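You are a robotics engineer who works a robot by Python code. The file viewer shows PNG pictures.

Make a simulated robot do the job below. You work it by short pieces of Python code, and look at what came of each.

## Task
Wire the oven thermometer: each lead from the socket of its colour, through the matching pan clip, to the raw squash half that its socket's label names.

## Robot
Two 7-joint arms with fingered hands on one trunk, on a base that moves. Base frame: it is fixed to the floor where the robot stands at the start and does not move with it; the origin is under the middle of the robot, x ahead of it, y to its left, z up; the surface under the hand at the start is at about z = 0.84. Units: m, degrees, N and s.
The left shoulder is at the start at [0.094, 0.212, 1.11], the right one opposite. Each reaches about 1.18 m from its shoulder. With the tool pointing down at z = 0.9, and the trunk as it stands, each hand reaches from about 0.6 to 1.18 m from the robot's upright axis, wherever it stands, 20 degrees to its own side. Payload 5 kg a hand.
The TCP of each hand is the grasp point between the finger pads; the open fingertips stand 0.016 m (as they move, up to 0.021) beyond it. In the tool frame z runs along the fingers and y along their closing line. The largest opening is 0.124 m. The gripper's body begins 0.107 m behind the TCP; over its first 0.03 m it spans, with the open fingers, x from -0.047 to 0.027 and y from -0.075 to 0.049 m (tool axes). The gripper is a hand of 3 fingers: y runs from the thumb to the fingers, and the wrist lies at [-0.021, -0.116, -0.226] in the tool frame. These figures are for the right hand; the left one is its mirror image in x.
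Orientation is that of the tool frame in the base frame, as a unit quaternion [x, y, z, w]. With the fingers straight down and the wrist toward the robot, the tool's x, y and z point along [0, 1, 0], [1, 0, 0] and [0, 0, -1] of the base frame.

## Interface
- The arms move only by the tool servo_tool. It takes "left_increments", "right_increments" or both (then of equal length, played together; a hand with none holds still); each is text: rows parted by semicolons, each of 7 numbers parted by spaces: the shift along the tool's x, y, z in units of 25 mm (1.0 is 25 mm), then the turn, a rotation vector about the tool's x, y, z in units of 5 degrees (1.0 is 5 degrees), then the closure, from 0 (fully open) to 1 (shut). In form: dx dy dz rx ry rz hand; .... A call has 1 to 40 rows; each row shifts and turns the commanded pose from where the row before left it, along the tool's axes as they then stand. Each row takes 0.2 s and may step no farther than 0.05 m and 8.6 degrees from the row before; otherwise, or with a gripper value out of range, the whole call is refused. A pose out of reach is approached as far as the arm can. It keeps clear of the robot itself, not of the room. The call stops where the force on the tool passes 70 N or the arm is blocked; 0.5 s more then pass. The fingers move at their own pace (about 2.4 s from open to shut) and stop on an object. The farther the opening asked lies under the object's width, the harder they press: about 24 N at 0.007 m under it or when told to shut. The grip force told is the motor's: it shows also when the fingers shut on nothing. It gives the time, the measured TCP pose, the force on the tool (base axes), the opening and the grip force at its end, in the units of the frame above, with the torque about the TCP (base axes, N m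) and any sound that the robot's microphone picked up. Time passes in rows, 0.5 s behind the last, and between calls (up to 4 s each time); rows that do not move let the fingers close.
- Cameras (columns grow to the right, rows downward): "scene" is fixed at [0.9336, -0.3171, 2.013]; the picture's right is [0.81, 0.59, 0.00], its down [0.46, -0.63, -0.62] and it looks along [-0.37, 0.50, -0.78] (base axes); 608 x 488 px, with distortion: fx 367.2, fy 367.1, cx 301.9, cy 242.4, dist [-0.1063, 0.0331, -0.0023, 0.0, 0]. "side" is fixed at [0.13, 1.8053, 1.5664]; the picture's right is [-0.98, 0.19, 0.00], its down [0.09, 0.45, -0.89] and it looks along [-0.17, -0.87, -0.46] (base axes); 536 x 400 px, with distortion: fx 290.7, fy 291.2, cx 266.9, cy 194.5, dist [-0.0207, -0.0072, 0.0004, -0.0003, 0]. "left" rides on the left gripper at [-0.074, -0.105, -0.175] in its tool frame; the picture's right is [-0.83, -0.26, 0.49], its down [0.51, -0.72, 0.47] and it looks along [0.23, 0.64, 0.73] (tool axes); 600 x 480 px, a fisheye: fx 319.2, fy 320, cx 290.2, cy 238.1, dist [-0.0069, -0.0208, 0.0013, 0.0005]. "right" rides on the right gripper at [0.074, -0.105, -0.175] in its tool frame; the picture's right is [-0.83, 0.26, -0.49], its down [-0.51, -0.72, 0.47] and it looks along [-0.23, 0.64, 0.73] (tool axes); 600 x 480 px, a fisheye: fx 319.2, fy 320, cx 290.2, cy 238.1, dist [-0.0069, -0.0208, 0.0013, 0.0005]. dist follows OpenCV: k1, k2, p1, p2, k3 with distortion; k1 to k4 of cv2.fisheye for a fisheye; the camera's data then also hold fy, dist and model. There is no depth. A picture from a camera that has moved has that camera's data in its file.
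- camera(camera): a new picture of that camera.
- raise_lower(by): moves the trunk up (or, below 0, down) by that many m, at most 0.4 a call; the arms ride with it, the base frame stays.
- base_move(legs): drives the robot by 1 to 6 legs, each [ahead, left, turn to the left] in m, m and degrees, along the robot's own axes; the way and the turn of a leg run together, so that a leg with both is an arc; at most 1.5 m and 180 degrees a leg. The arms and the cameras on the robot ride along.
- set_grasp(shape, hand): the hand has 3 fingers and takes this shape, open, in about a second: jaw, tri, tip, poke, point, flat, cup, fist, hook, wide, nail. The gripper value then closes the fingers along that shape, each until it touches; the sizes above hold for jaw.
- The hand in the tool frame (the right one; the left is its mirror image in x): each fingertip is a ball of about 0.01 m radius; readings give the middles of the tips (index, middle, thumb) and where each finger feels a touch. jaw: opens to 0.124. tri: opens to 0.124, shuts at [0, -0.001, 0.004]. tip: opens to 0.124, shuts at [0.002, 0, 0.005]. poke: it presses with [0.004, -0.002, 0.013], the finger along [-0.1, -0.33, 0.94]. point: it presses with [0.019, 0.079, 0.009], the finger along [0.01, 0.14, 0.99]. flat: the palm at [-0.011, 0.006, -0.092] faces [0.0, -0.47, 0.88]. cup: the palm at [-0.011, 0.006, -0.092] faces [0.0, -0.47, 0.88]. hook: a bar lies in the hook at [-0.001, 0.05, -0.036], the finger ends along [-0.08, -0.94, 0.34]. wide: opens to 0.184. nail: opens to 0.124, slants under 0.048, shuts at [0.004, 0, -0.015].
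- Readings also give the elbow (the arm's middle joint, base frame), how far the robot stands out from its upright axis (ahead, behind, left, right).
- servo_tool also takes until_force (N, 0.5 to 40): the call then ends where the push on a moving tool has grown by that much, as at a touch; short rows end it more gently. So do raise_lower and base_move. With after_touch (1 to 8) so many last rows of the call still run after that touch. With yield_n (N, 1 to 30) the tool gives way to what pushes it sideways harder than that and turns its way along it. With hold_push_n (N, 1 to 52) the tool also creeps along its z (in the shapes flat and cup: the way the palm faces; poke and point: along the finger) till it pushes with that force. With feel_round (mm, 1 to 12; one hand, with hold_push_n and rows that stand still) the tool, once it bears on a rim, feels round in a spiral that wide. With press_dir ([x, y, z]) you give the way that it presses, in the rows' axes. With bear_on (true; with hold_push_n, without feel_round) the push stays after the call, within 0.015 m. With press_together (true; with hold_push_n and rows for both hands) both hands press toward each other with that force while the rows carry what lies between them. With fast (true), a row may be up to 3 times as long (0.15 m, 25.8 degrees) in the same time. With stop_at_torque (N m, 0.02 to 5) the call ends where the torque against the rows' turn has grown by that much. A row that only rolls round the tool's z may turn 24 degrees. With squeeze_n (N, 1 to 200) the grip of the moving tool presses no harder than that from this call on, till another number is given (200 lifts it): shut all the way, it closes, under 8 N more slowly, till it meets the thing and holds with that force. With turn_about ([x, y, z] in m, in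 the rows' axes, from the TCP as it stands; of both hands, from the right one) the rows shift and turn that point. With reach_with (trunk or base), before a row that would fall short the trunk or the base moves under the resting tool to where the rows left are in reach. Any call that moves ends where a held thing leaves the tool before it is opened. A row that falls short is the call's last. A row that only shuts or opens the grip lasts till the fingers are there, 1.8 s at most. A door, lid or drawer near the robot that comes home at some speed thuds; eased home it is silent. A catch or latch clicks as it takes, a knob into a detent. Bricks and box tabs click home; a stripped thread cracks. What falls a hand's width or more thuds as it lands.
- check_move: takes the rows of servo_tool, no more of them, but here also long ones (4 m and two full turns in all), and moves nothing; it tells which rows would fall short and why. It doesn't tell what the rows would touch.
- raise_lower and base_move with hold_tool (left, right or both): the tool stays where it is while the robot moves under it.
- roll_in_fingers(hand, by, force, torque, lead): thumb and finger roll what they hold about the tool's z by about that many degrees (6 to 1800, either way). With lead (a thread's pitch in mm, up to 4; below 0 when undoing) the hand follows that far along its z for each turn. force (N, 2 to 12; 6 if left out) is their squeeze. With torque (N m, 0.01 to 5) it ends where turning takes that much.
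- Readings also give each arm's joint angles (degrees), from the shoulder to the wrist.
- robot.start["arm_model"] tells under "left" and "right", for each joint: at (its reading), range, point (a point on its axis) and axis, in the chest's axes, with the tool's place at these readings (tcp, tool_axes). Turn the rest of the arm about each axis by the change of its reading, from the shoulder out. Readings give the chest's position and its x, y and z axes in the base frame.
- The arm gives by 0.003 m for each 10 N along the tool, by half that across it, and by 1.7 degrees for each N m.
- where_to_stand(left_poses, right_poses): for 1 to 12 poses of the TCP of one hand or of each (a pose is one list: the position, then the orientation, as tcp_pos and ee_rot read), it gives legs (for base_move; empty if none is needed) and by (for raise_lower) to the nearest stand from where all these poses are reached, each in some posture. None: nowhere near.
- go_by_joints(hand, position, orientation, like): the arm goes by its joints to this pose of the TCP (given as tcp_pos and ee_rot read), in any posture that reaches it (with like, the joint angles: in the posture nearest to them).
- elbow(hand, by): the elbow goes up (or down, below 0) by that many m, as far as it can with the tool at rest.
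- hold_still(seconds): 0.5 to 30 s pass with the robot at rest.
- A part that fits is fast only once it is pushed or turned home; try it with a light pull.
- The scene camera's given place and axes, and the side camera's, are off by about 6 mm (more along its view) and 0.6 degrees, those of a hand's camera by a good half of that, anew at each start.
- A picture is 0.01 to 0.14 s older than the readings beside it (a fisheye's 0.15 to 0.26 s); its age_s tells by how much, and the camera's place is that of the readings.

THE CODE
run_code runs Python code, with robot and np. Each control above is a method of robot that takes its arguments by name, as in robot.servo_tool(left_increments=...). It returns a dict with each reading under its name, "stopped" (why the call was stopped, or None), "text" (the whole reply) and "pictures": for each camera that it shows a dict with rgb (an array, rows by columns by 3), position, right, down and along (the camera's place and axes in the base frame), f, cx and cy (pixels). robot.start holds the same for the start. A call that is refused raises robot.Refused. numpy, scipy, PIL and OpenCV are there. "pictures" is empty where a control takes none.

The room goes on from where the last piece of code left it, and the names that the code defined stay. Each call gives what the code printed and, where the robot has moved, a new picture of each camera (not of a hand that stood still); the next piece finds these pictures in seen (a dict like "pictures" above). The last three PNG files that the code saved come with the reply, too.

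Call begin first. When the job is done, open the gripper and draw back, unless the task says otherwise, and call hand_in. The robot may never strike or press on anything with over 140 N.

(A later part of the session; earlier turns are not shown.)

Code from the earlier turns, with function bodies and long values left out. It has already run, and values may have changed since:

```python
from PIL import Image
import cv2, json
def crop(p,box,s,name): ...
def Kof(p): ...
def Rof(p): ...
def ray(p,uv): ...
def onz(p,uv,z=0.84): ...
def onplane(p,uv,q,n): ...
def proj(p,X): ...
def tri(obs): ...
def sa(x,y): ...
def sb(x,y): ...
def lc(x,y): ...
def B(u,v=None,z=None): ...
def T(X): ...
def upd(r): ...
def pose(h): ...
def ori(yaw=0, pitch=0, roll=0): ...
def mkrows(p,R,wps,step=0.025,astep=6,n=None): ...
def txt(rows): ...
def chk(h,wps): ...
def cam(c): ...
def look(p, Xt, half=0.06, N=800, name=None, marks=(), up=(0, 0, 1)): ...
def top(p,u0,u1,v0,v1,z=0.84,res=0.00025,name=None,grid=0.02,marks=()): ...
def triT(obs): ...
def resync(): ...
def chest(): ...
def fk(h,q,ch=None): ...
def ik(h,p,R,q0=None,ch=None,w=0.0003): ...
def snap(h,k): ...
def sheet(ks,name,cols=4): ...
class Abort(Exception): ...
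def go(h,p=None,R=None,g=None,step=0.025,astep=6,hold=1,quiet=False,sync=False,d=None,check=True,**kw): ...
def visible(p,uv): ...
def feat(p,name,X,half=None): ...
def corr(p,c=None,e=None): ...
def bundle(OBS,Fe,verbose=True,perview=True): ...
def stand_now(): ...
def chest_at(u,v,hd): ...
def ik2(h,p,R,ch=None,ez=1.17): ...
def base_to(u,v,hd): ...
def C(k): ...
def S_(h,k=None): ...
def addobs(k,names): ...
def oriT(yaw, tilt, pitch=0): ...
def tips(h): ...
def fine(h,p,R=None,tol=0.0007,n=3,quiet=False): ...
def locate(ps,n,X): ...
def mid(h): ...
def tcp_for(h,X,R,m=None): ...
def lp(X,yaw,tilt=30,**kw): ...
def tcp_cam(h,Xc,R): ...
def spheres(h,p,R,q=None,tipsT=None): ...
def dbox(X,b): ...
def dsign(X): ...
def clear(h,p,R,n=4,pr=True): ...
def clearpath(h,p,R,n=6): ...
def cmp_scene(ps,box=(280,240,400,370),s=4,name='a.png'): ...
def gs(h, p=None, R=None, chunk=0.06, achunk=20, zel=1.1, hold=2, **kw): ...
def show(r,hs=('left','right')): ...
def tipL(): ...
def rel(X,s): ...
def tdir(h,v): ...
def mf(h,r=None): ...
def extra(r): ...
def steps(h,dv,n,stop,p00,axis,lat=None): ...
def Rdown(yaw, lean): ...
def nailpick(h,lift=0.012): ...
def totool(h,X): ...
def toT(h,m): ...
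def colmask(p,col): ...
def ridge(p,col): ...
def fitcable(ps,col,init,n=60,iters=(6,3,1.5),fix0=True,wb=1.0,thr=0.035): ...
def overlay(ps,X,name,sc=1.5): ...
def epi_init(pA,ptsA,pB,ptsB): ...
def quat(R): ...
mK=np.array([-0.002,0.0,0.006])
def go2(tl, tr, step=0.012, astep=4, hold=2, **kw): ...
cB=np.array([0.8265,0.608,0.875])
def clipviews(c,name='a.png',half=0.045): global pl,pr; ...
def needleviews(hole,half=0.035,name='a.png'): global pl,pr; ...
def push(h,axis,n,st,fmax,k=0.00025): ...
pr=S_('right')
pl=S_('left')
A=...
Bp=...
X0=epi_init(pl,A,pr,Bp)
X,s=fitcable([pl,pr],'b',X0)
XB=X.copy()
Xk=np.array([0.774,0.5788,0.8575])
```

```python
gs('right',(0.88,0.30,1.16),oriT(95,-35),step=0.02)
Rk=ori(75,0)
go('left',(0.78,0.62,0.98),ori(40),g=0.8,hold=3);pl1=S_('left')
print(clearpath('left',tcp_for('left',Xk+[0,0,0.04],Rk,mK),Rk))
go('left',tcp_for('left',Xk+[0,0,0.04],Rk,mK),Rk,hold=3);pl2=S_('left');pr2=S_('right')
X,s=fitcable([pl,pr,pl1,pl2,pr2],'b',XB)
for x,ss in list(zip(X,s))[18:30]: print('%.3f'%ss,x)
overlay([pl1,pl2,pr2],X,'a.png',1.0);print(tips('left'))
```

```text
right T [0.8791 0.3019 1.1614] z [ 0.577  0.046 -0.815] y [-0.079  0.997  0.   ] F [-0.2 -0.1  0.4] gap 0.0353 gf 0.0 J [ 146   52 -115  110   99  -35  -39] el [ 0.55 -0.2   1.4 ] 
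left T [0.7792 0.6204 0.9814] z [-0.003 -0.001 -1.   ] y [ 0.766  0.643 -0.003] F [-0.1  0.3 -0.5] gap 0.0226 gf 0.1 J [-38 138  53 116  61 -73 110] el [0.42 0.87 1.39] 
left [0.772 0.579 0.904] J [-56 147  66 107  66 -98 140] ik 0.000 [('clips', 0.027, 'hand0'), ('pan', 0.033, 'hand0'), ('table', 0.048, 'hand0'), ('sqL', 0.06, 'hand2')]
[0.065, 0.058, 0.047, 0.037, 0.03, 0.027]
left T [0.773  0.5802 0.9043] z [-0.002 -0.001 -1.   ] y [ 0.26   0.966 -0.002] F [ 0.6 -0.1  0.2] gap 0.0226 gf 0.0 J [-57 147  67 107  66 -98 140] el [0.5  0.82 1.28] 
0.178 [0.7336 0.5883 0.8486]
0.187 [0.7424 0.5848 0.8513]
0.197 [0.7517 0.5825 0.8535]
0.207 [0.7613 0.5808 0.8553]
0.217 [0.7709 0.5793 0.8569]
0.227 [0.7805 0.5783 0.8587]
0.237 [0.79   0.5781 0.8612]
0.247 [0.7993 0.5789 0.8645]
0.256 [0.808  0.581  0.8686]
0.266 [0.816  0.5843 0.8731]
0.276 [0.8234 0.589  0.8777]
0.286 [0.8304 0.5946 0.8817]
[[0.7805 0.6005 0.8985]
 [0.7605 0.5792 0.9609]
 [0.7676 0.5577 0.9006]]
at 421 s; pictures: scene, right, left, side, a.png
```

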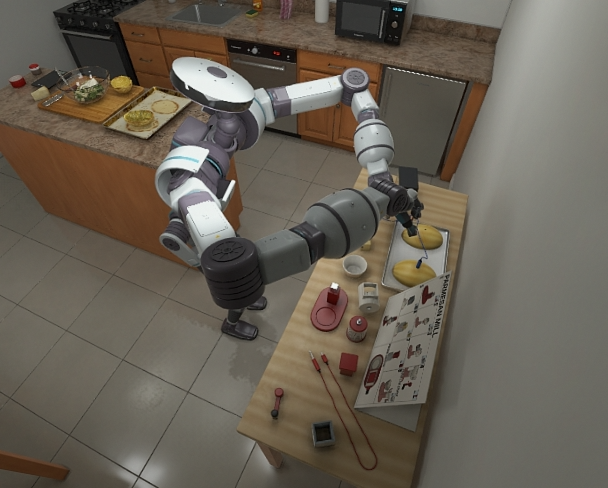

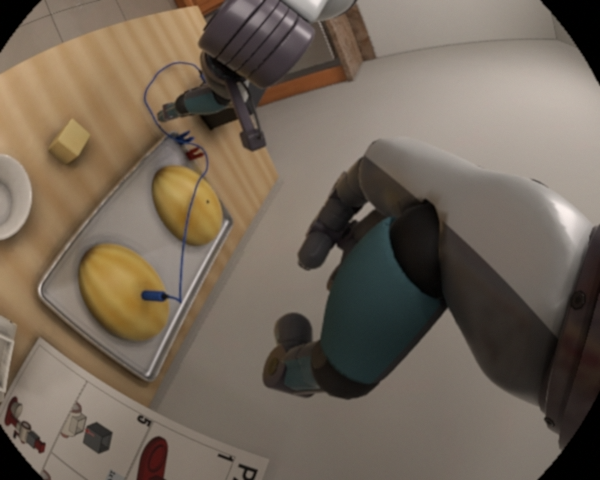

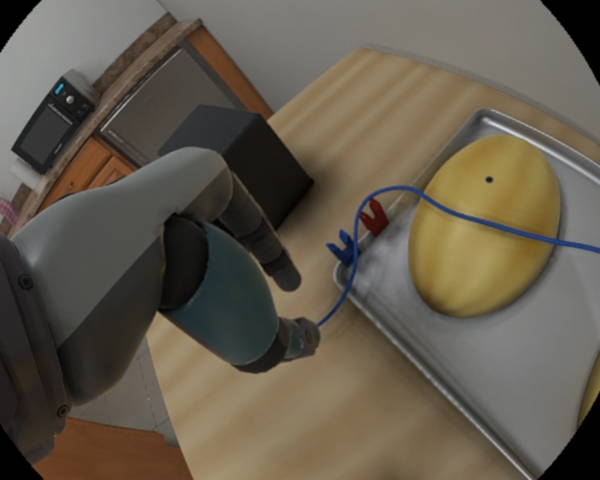

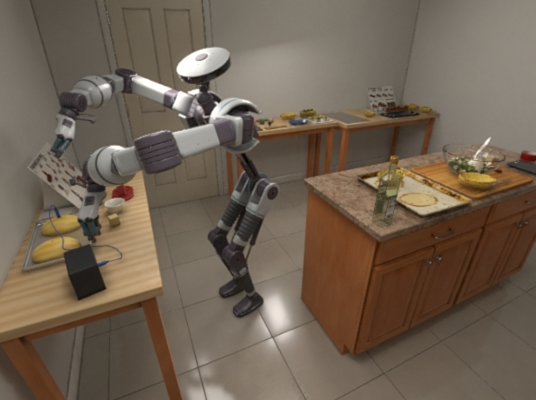

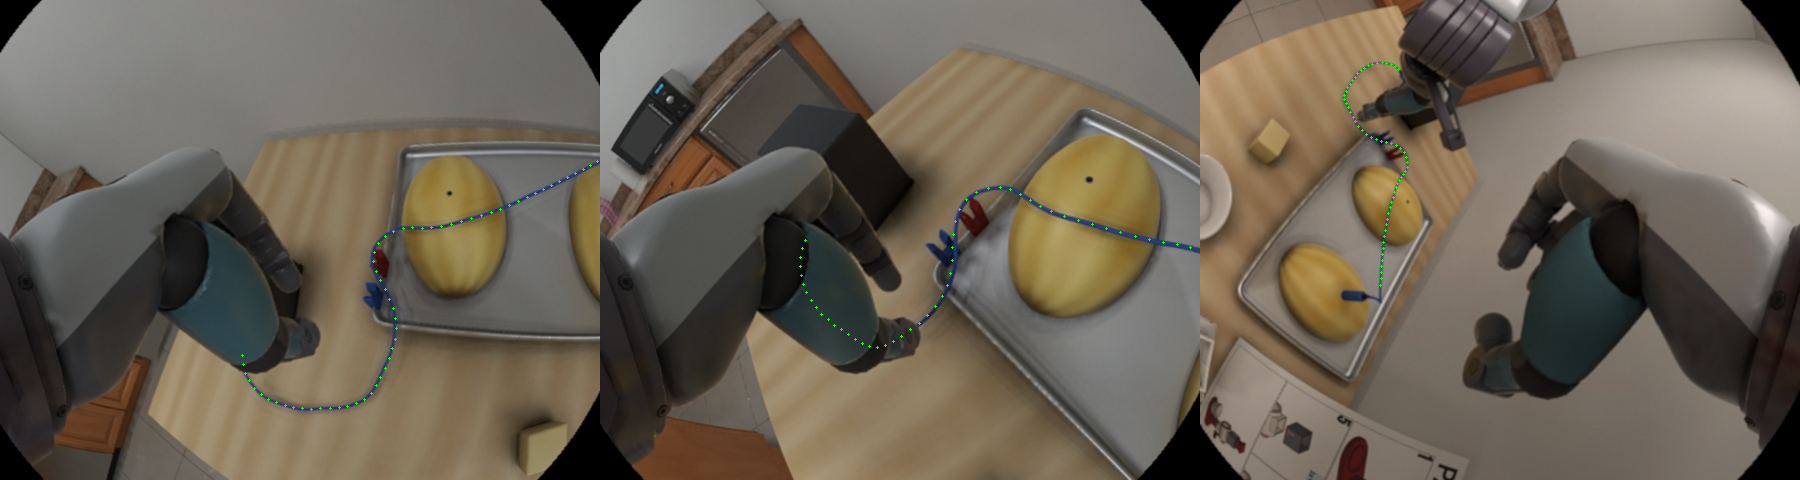

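```python
Xk=np.array([0.778,0.5785,0.8570])
go('left',tcp_for('left',Xk+[0,0,0.012],Rk,mK),Rk,step=0.008,hold=2);fine('left',tcp_for('left',Xk+[0,0,0.012],Rk,mK),Rk)
r=go('left',d=(0,0,-0.012),step=0.002,hold=3,until_force=3)
r=go('left',g=1.0,hold=10,squeeze_n=10);print(tips('left'))
pa=S_('left')
go('left',d=(-0.005,0.005,0.04),step=0.006,hold=4)
pl=S_('left')
Image.fromarray(np.hstack([cv2.resize(p['rgb'][150:400,200:500],None,fx=2.5,fy=2.5,interpolation=cv2.INTER_CUBIC) for p in(pa,pl)])).save('a.png')
```

```text
left T [0.7774 0.5803 0.8756] z [-0.004 -0.001 -1.   ] y [ 0.262  0.965 -0.002] F [ 0.4 -0.1  0. ] gap 0.0226 gf 0.0 J [-61 147  69 105  62 -98 139] el [0.5  0.82 1.25] 
left T [0.7762 0.5789 0.8752] z [ 0.003  0.003 -1.   ] y [0.256 0.967 0.004] F [-0.1 -0.3 -0.1] gap 0.0226 gf 0.1 J [-62 147  70 106  62 -99 140] el [0.5  0.83 1.24] 
left T [0.7749 0.5795 0.8633] z [ 0.005  0.003 -1.   ] y [0.255 0.967 0.004] F [ 0.3  0.1 -0.8] gap 0.0226 gf 0.1 J [-63 147  70 105  60 -99 140] el [0.5  0.82 1.24] 
left T [0.7749 0.5795 0.8633] z [ 0.005  0.003 -1.   ] y [0.255 0.967 0.004] F [0.1 0.  0.1] gap 0.0001 gf 10.5 J [-63 147  70 105  60 -99 140] el [0.5  0.82 1.24] 
[[0.7801 0.5845 0.8578]
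 [0.7625 0.58   0.9342]
 [0.773  0.5707 0.8589]]
left T [0.7695 0.5836 0.9032] z [ 0.002  0.001 -1.   ] y [0.258 0.966 0.002] F [-0.1  0.1 -0.3] gap 0.0001 gf 10.4 J [-58 146  67 107  65 -98 140] el [0.5  0.83 1.28]
at 430 s; pictures: scene, left, side, a.png
```

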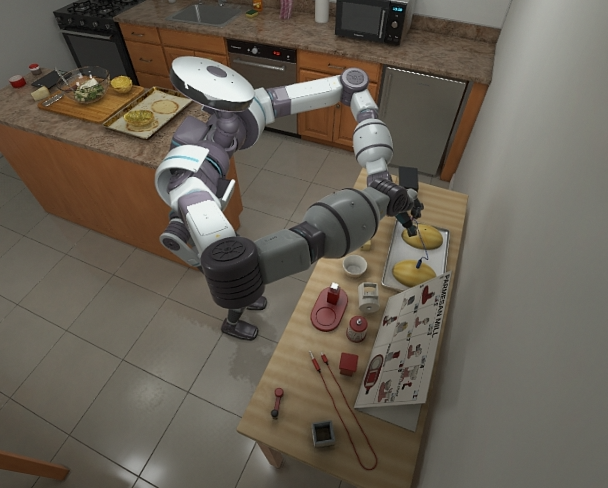

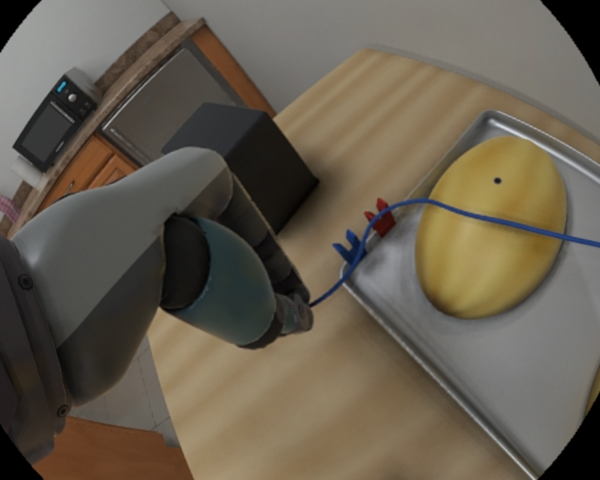

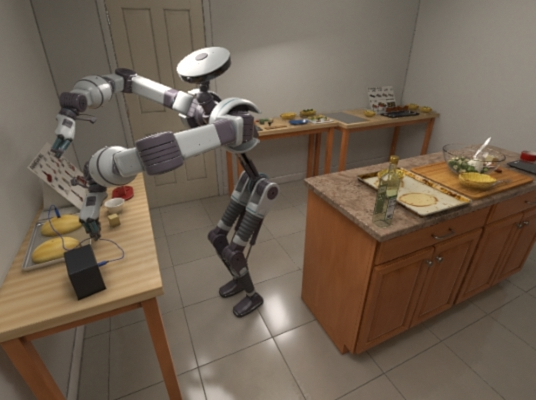

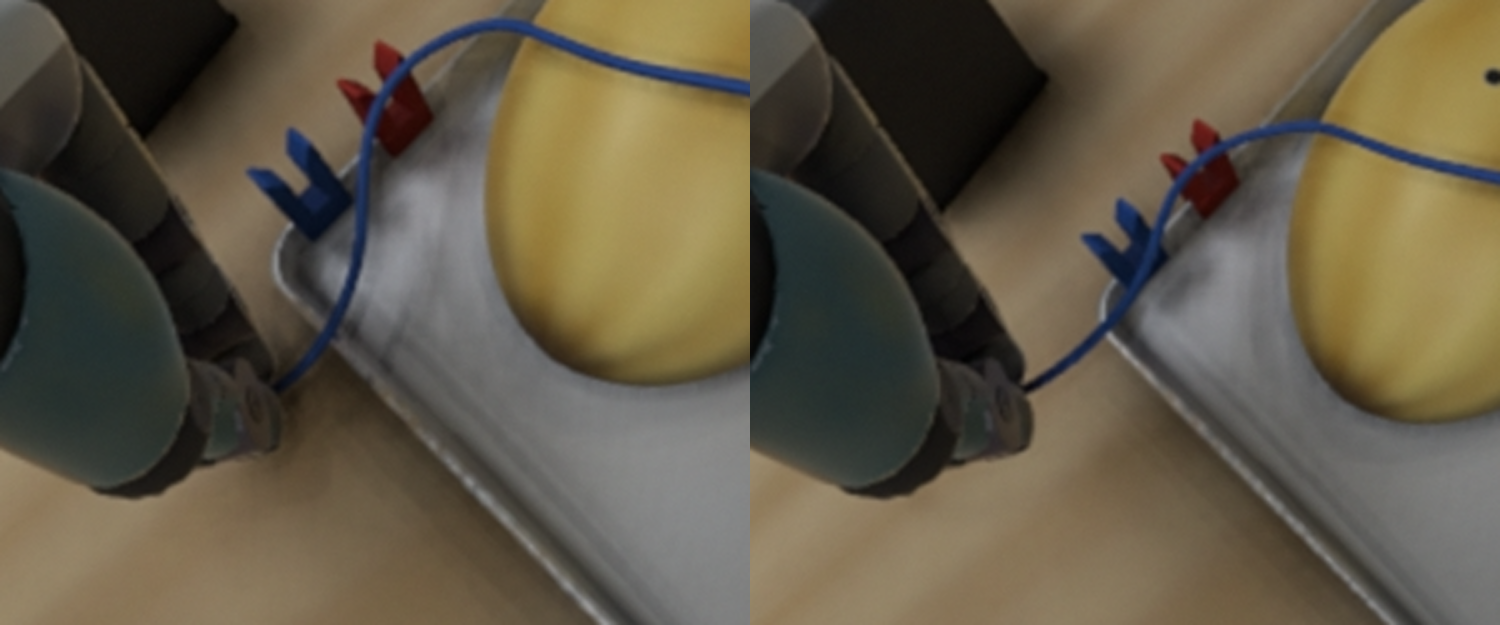

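```python
R1=ori(35,0);R2=ori(4,0)
go('left',tcp_for('left',(0.79,0.625,0.915),R1,mK),R1,step=0.008,astep=4)
go('left',tcp_for('left',(0.82,0.637,0.91),R2,mK),R2,step=0.008,astep=4,hold=4)
gs('right',(0.88,0.42,1.04),oriT(90,-35),step=0.015,hold=3)
qq=clipviews(cB,half=0.07)
```

```text
left T [0.7883 0.628  0.921 ] z [-0.003  0.002 -1.   ] y [ 0.817  0.576 -0.001] F [-0.2  0.3 -0.6] gap 0.0001 gf 9.9 J [-52 134  62 114  51 -74 103] el [0.42 0.9  1.3 ] 
left T [0.8203 0.6395 0.9169] z [ 0.001 -0.002 -1.   ] y [0.997 0.074 0.001] F [ 0.3 -0.3 -0. ] gap 0.0001 gf 9.9 J [-49 130  59 108  55 -49  70] el [0.39 0.92 1.31] 
right T [0.8794 0.4213 1.0396] z [ 0.574 -0.004 -0.819] y [ 0.003  1.    -0.003] F [-0.1  0.2  0. ] gap 0.0353 gf 0.0 J [ 135   38 -116  108   65  -30   -2] el [ 0.62 -0.09  1.37]
at 440 s; pictures: scene, right, left, side, a.png
```

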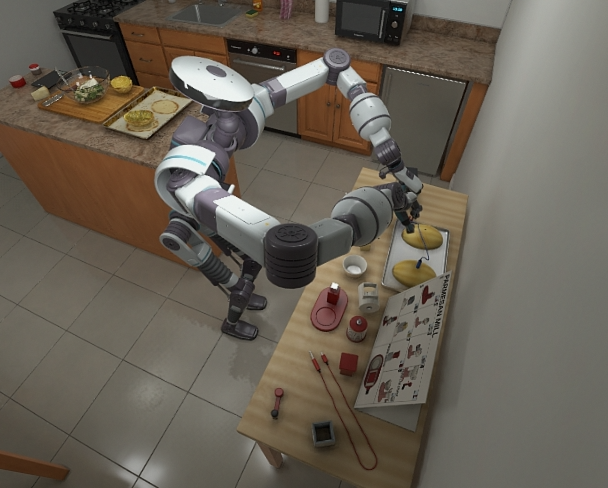

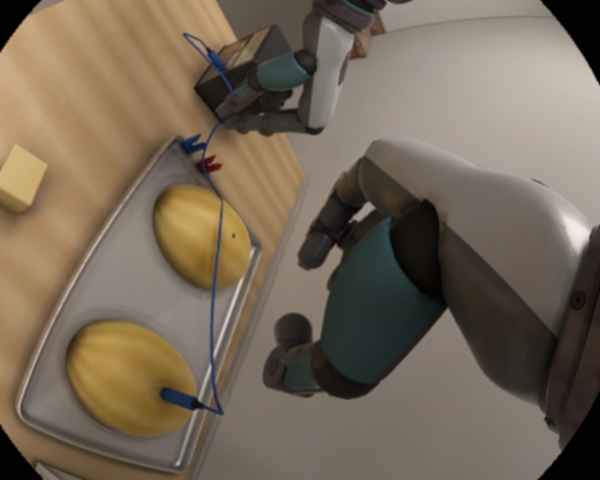

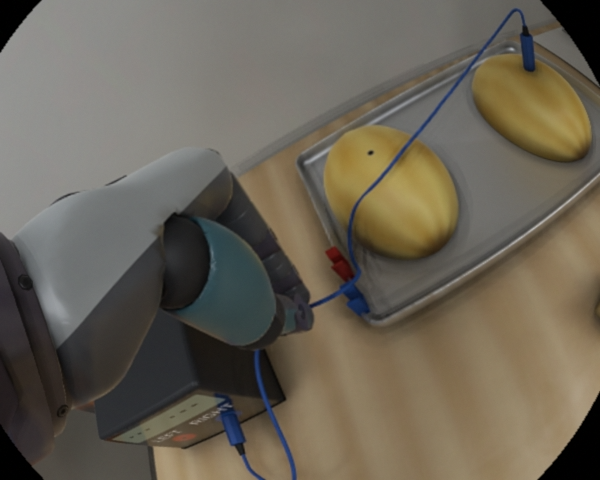

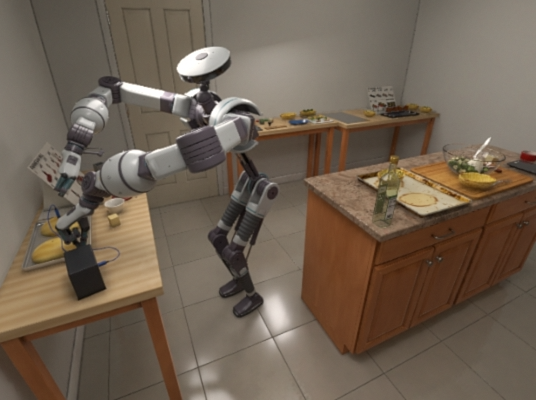

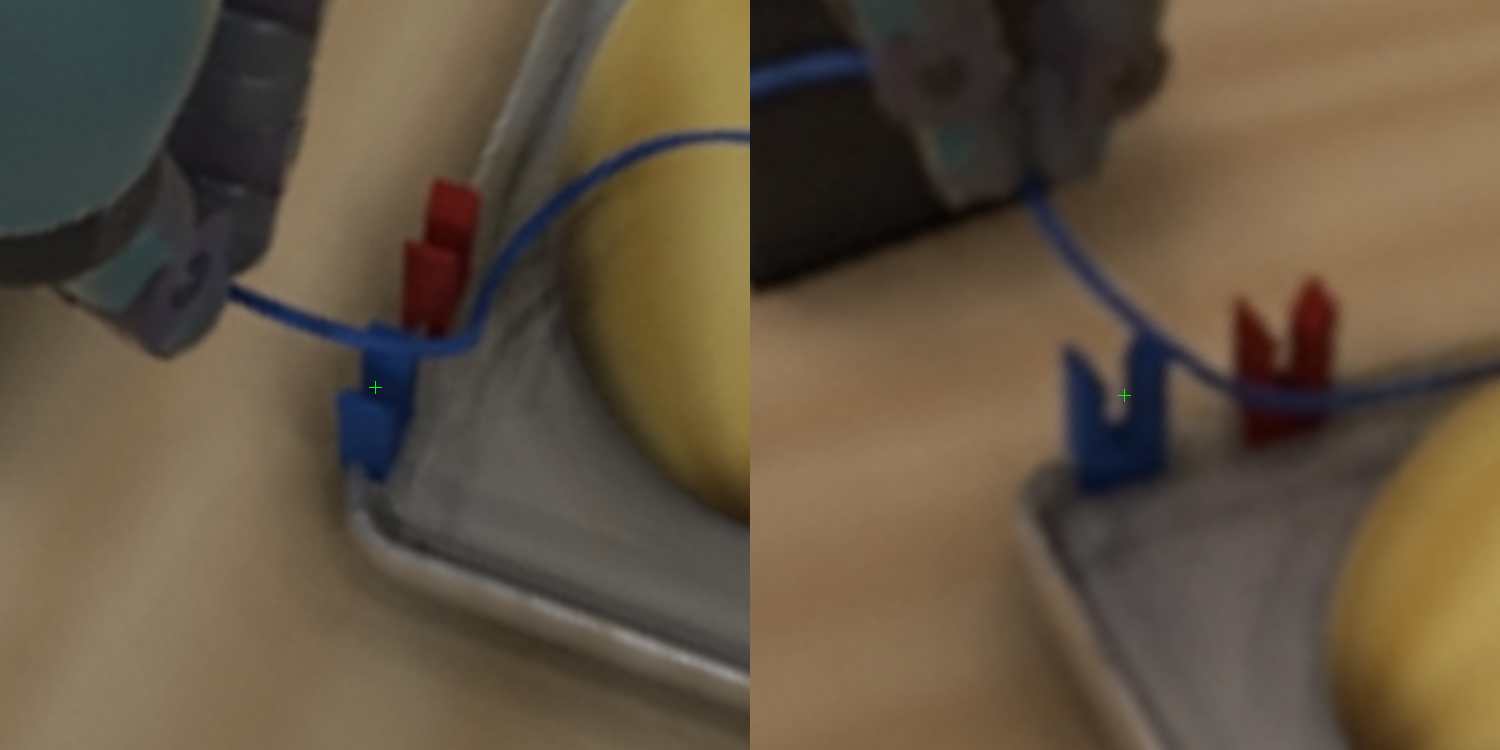

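```python
R1=ori(35,0)
r=go('left',tcp_for('left',(0.76,0.635,0.905),ori(25),mK),ori(25),step=0.008,astep=4,hold=2)
r=go('left',tcp_for('left',(0.705,0.62,0.885),ori(40),mK),ori(40),step=0.005,astep=4,hold=3,until_force=2.5)
pl=S_('left');pr=S_('right')
```

```text
left T [0.7597 0.6383 0.912 ] z [ 0.002 -0.001 -1.   ] y [0.907 0.422 0.001] F [-0.1  0.4  0.3] gap 0.0001 gf 10.1 J [-52 130  58 117  47 -66  97] el [0.38 0.92 1.31] 
left T [0.7043 0.622  0.8924] z [ 0.002 -0.001 -1.   ] y [0.771 0.637 0.001] F [ 0.4  0.2 -0.1] gap 0.0001 gf 10.4 J [-52 132  55 124  46 -78 117] el [0.4  0.91 1.32]
at 445 s; pictures: scene, left, side
```

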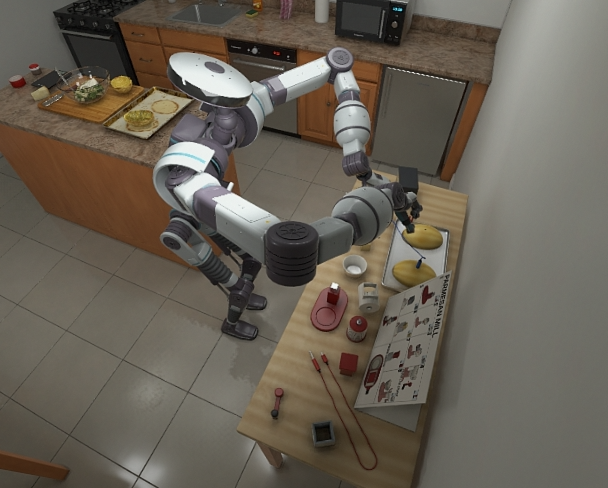

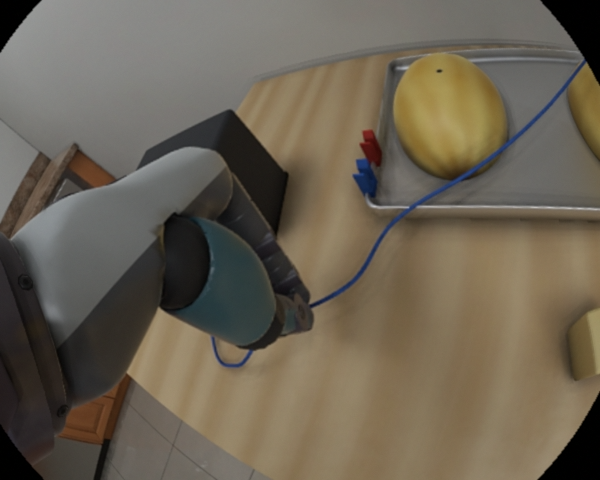

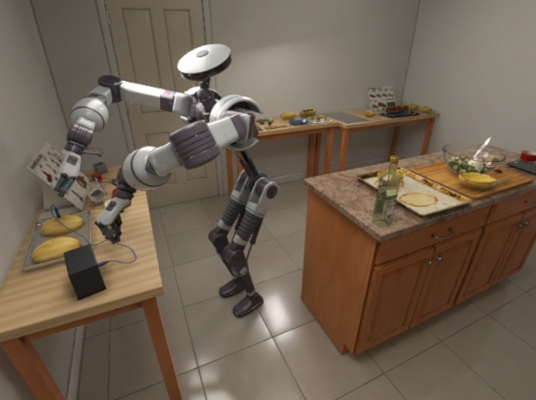

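```python
r=go('left',tcp_for('left',(0.73,0.64,0.89),ori(-5),mK),ori(-5),step=0.006,astep=4,hold=2)
r=go('left',tcp_for('left',(0.78,0.645,0.90),ori(-10),mK),ori(-10),step=0.006,astep=4,hold=2)
r=go('left',tcp_for('left',(0.822,0.638,0.903),ori(-3),mK),ori(-3),step=0.006,astep=4,hold=4)
qq=clipviews(cB,half=0.07)
```

```text
left T [0.7303 0.6439 0.8969] z [-0.002 -0.001 -1.   ] y [ 0.996 -0.087 -0.002] F [-0.  -0.1 -0.2] gap 0.0001 gf 10.1 J [-44 124  46 118  47 -40  70] el [0.34 0.94 1.34] 
left T [0.7819 0.647  0.9072] z [ 0.002  0.004 -1.   ] y [ 0.984 -0.176  0.002] F [ 0.6  0.4 -0.2] gap 0.0001 gf 10.5 J [-44 129  46 110  56 -33  60] el [0.37 0.92 1.35] 
left T [0.8229 0.6426 0.9099] z [ 0.  0. -1.] y [ 0.999 -0.053  0.   ] F [0.  0.1 0. ] gap 0.0001 gf 9.8 J [-44 133  49 106  57 -37  66] el [0.4  0.9  1.35]
at 453 s; pictures: scene, left, side, a.png
```

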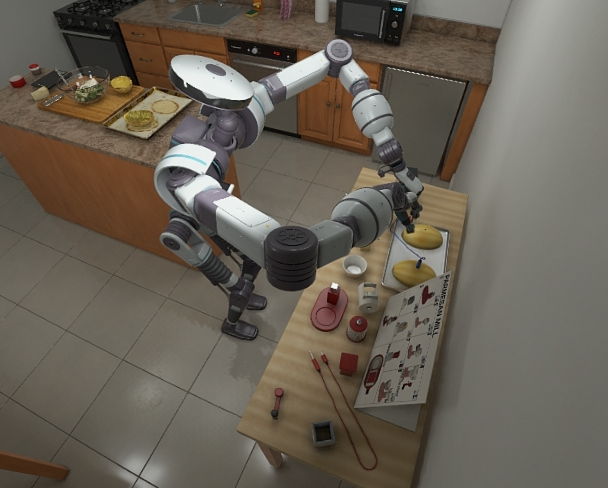

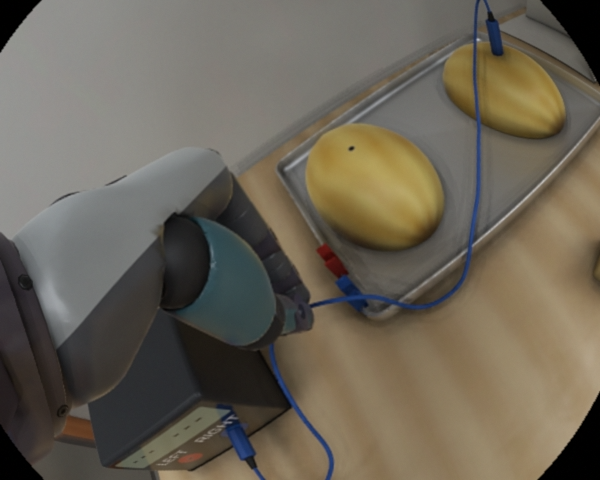

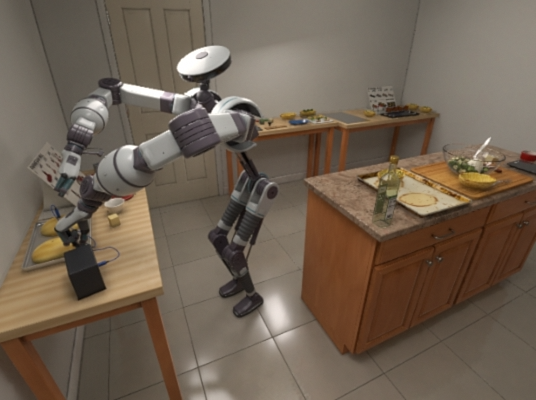

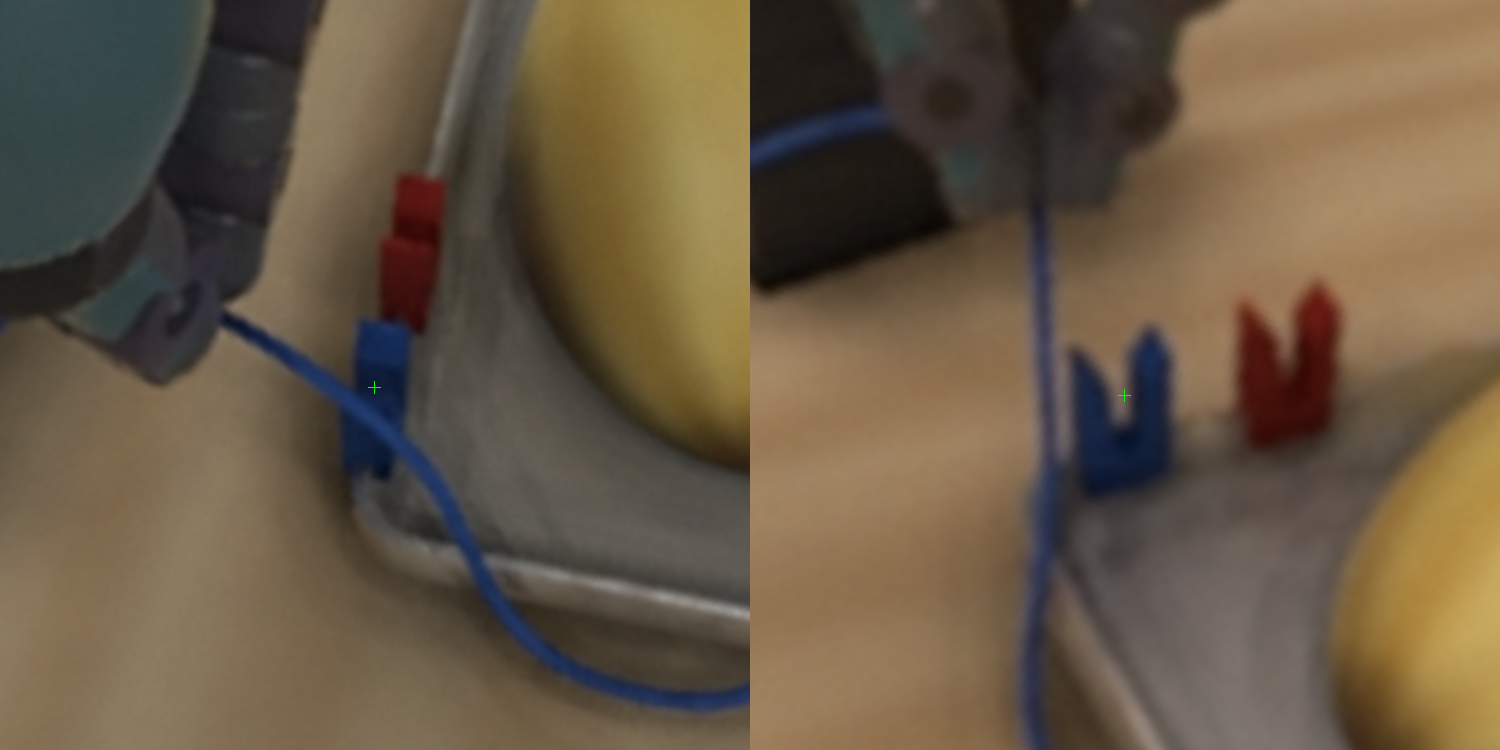

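```python
r=go('left',tcp_for('left',(0.825,0.632,0.907),ori(12),mK),ori(12),step=0.003,astep=3,hold=4)
qq=clipviews(cB,half=0.05)
def local(col,c,n=14):
    a=toT('left',mK);init=np.array([a+(c+[0,0,max(0,a[2]-c[2]-0.012)]-a)*t for t in np.linspace(0.35,2.0,5)])
    Xl,sl=fitcable([pl,pr],col,init,n=n,fix0=False,wb=3)
    i=np.argsort(Xl[:,1]);print('cable at clip plane: u %.4f z %.4f'%(np.interp(c[1],Xl[i,1],Xl[i,0]),np.interp(c[1],Xl[i,1],Xl[i,2])),'pinch',a);return Xl
Xl=local('b',cB);print(Xl)
```

```text
left T [0.8251 0.6343 0.9147] z [-0.004 -0.001 -1.   ] y [ 0.978  0.208 -0.004] F [0.1 0.3 0.1] gap 0.0001 gf 10.2 J [-46 135  51 108  53 -49  84] el [0.41 0.89 1.34] 
cable at clip plane: u 0.8322 z 0.8602 pinch [0.8255 0.6323 0.9087]
[[0.8353 0.6077 0.864 ]
 [0.8344 0.6077 0.863 ]
 [0.8336 0.6078 0.8619]
 [0.8327 0.6079 0.8608]
 [0.8319 0.6081 0.8597]
 [0.8311 0.6083 0.8587]
 [0.8303 0.6087 0.8576]
 [0.8296 0.6093 0.8566]
 [0.8292 0.6101 0.8556]
 [0.8289 0.6112 0.8548]
 [0.8289 0.6124 0.8541]
 [0.8287 0.6136 0.8536]
 [0.8279 0.6148 0.8536]
 [0.8269 0.6156 0.8539]]
at 455 s; pictures: scene, left, side, a.png
```

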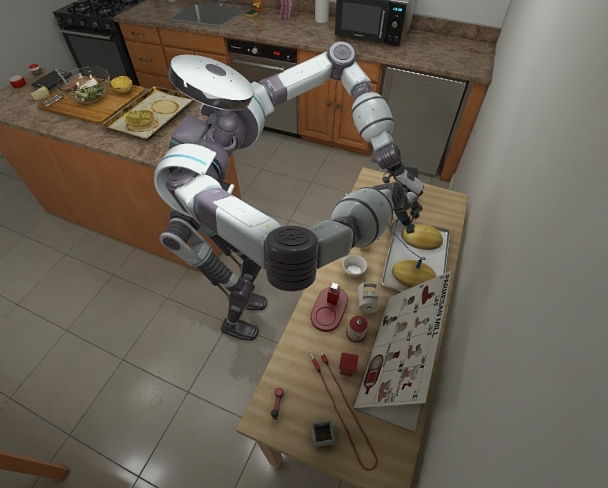

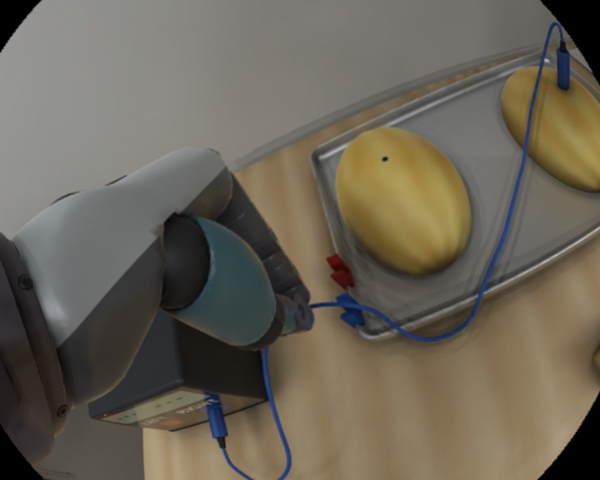

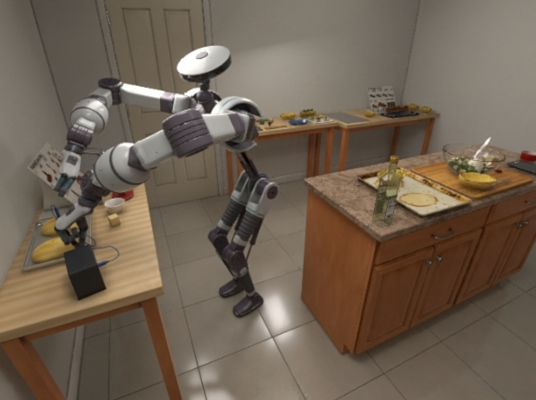

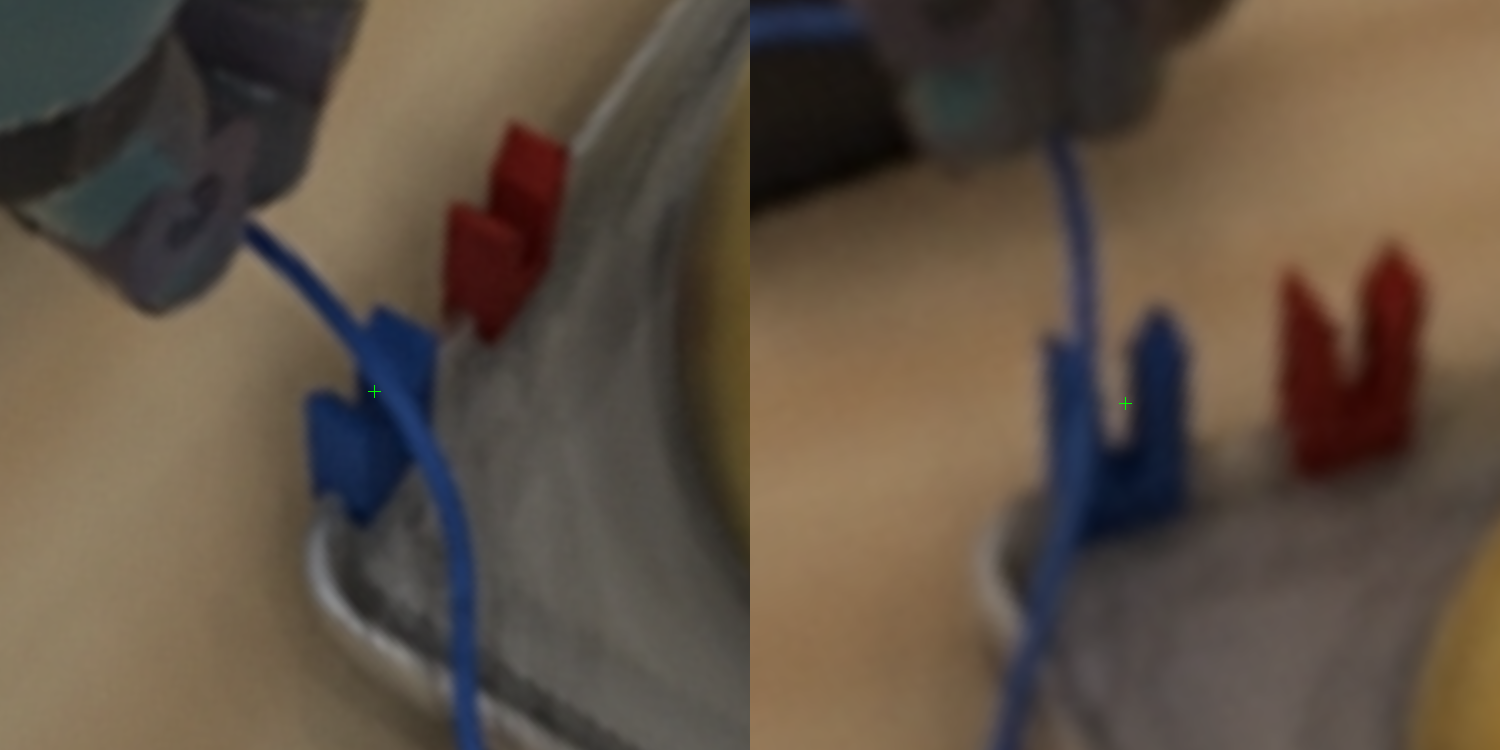

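```python
go('left',d=(0.003,0,-0.004),step=0.002,hold=1)
go('left',d=(0,0,-0.014),step=0.002,hold=3,until_force=4)
qa=clipviews(cB,'b.png')
go('left',d=(-0.002,0,-0.012),step=0.002,hold=3,until_force=4)
qq=clipviews(cB)
```

```text
left T [0.83   0.6349 0.9086] z [-0.004 -0.001 -1.   ] y [ 0.978  0.208 -0.004] F [-0.2  0.4  0.3] gap 0.0001 gf 10.3 J [-46 136  51 107  53 -49  84] el [0.42 0.89 1.34] 
left T [0.8294 0.635  0.8963] z [-0.004 -0.001 -1.   ] y [ 0.978  0.208 -0.004] F [ 0.1  0.2 -0.1] gap 0.0001 gf 9.8 J [-48 136  51 106  52 -48  85] el [0.42 0.89 1.34] 
left T [0.8264 0.6346 0.8846] z [-0.004 -0.001 -1.   ] y [ 0.978  0.208 -0.004] F [ 0.2 -0.  -0.2] gap 0.0001 gf 9.9 J [-50 136  52 106  49 -49  85] el [0.42 0.89 1.33]
at 460 s; pictures: scene, left, side, b.png, a.png
```

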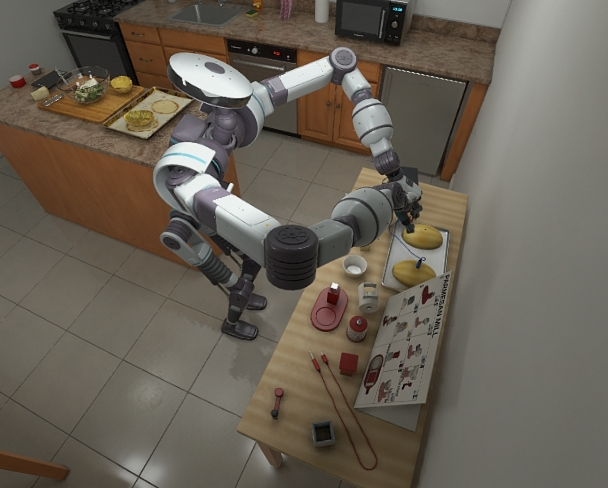

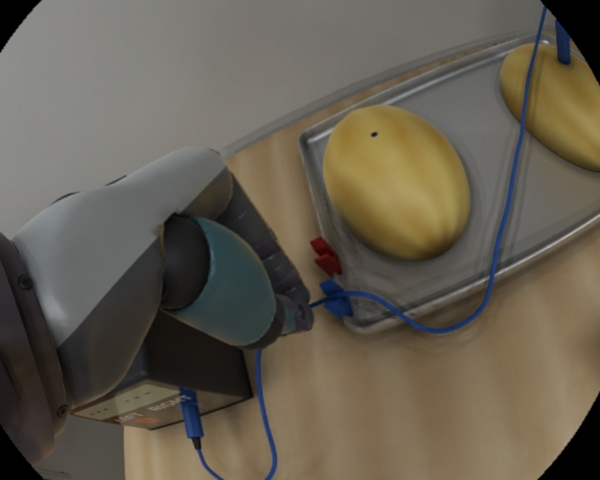

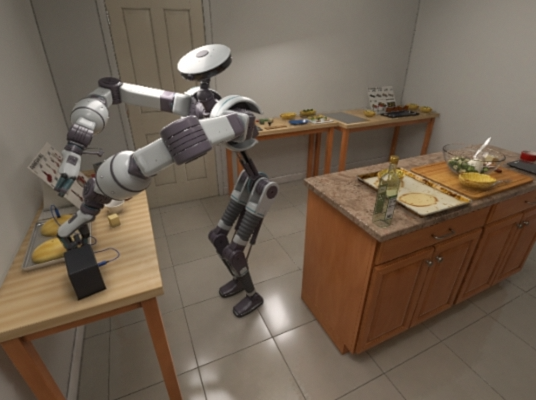

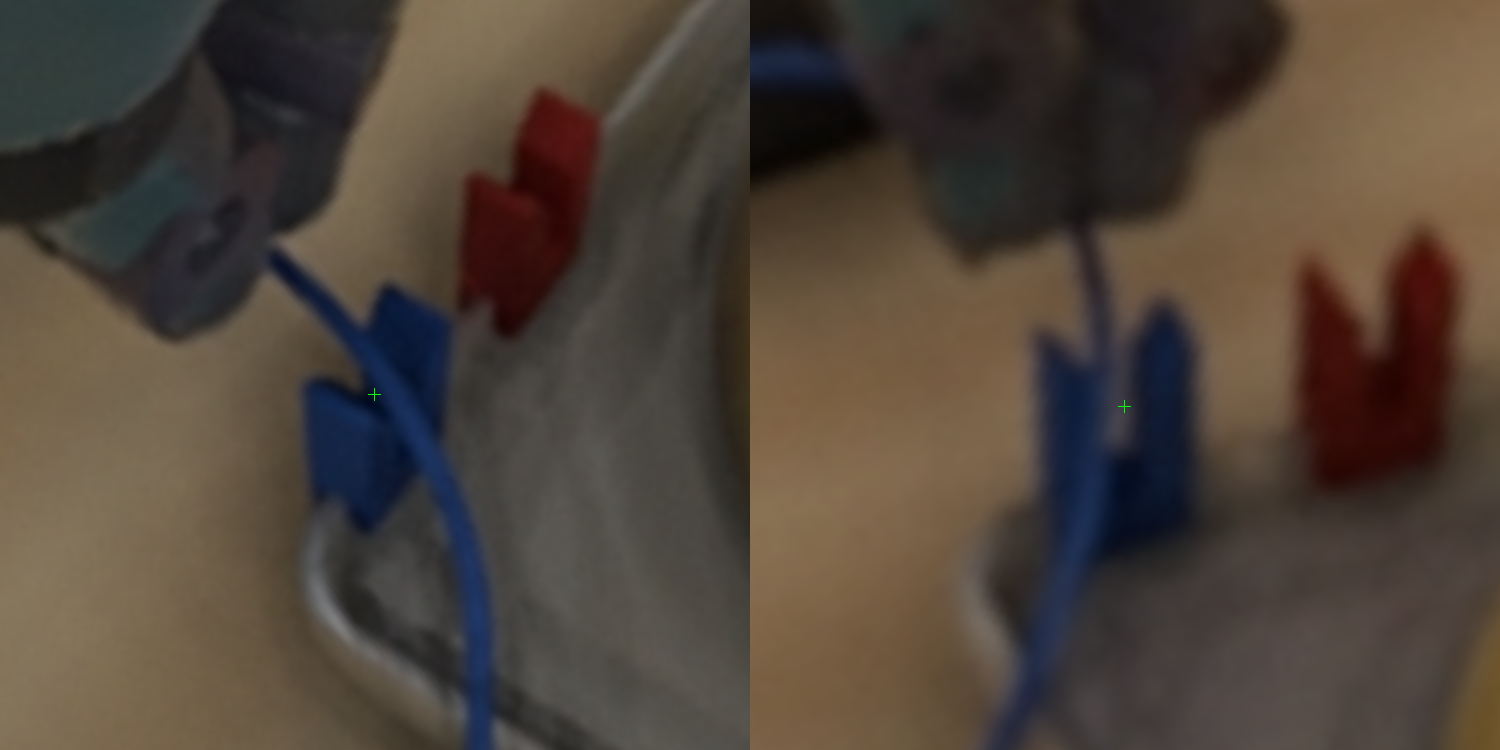

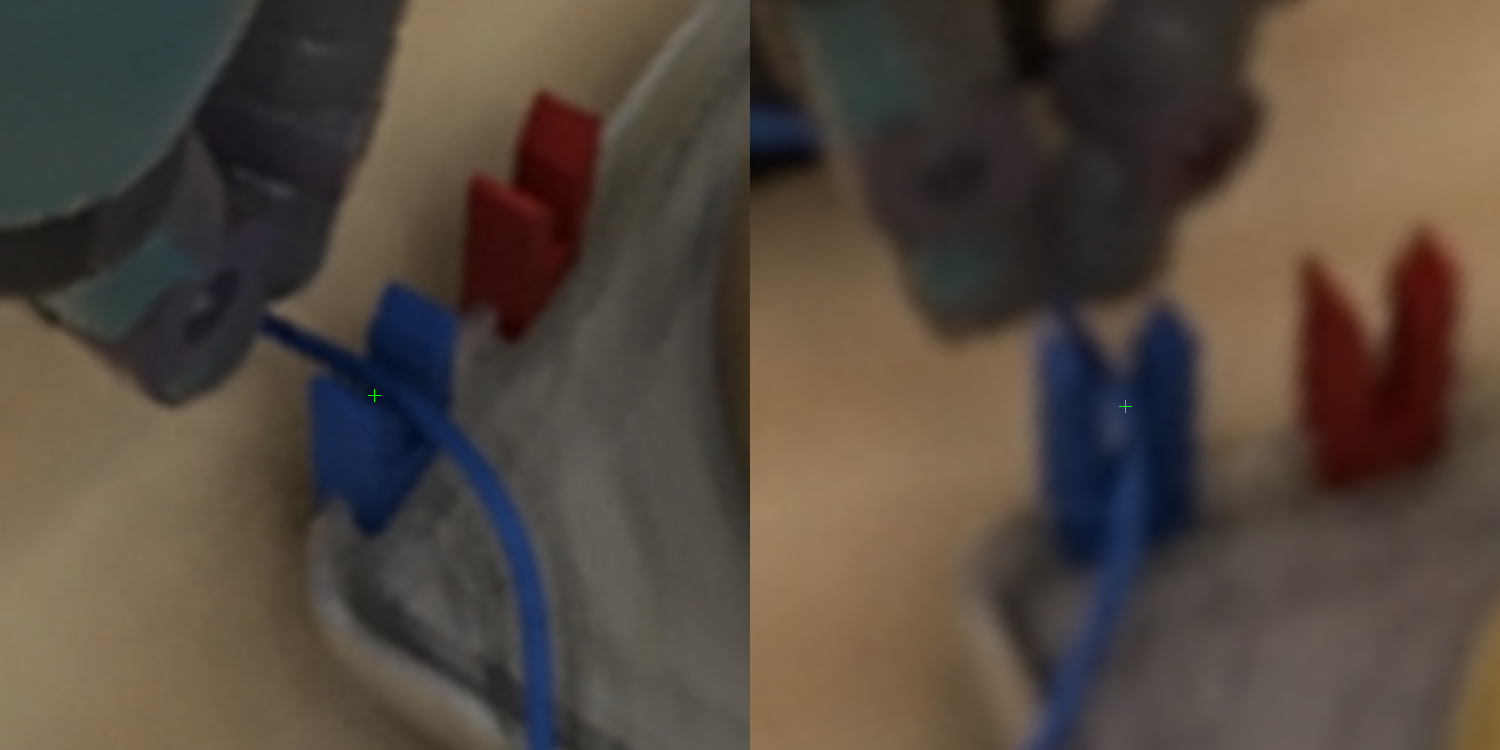

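```python
go('left',d=(-0.001,0,-0.015),step=0.002,hold=2,until_force=4)
qa=clipviews(cB,'b.png')
Rk2=ori(15,8)
clear('left',tcp_for('left',(0.812,0.660,0.858),Rk2,mK),Rk2)
go('left',tcp_for('left',(0.812,0.659,0.858),Rk2,mK),Rk2,step=0.002,astep=1,hold=4,until_force=3)
pl=S_('left');pr=S_('right')
Image.fromarray(np.hstack([look(p,(0.78,0.65,0.87),0.11,750)['rgb'] for p in(pl,pr)])).save('a.png')
```

```text
left T [0.8251 0.6354 0.8701] z [-0.004 -0.001 -1.   ] y [ 0.978  0.208 -0.004] F [ 0.2  0.  -0.2] gap 0.0001 gf 10.5 J [-52 136  52 105  48 -48  86] el [0.42 0.89 1.32] 
left [0.811 0.662 0.864] J [-55 131  53 111  31 -53  97] ik 0.000 [('table', 0.006, 'hand1'), ('therm', 0.009, 'hand6'), ('pan', 0.028, 'hand1'), ('clips', 0.031, 'hand1')]
left T [0.8119 0.6632 0.8652] z [ 0.136  0.034 -0.99 ] y [0.957 0.253 0.141] F [ 0.1 -0.1 -0.1] gap 0.0001 gf 9.5 J [-54 131  53 111  32 -52  97] el [0.4  0.92 1.3 ]
at 467 s; pictures: scene, left, side, b.png, a.png
```

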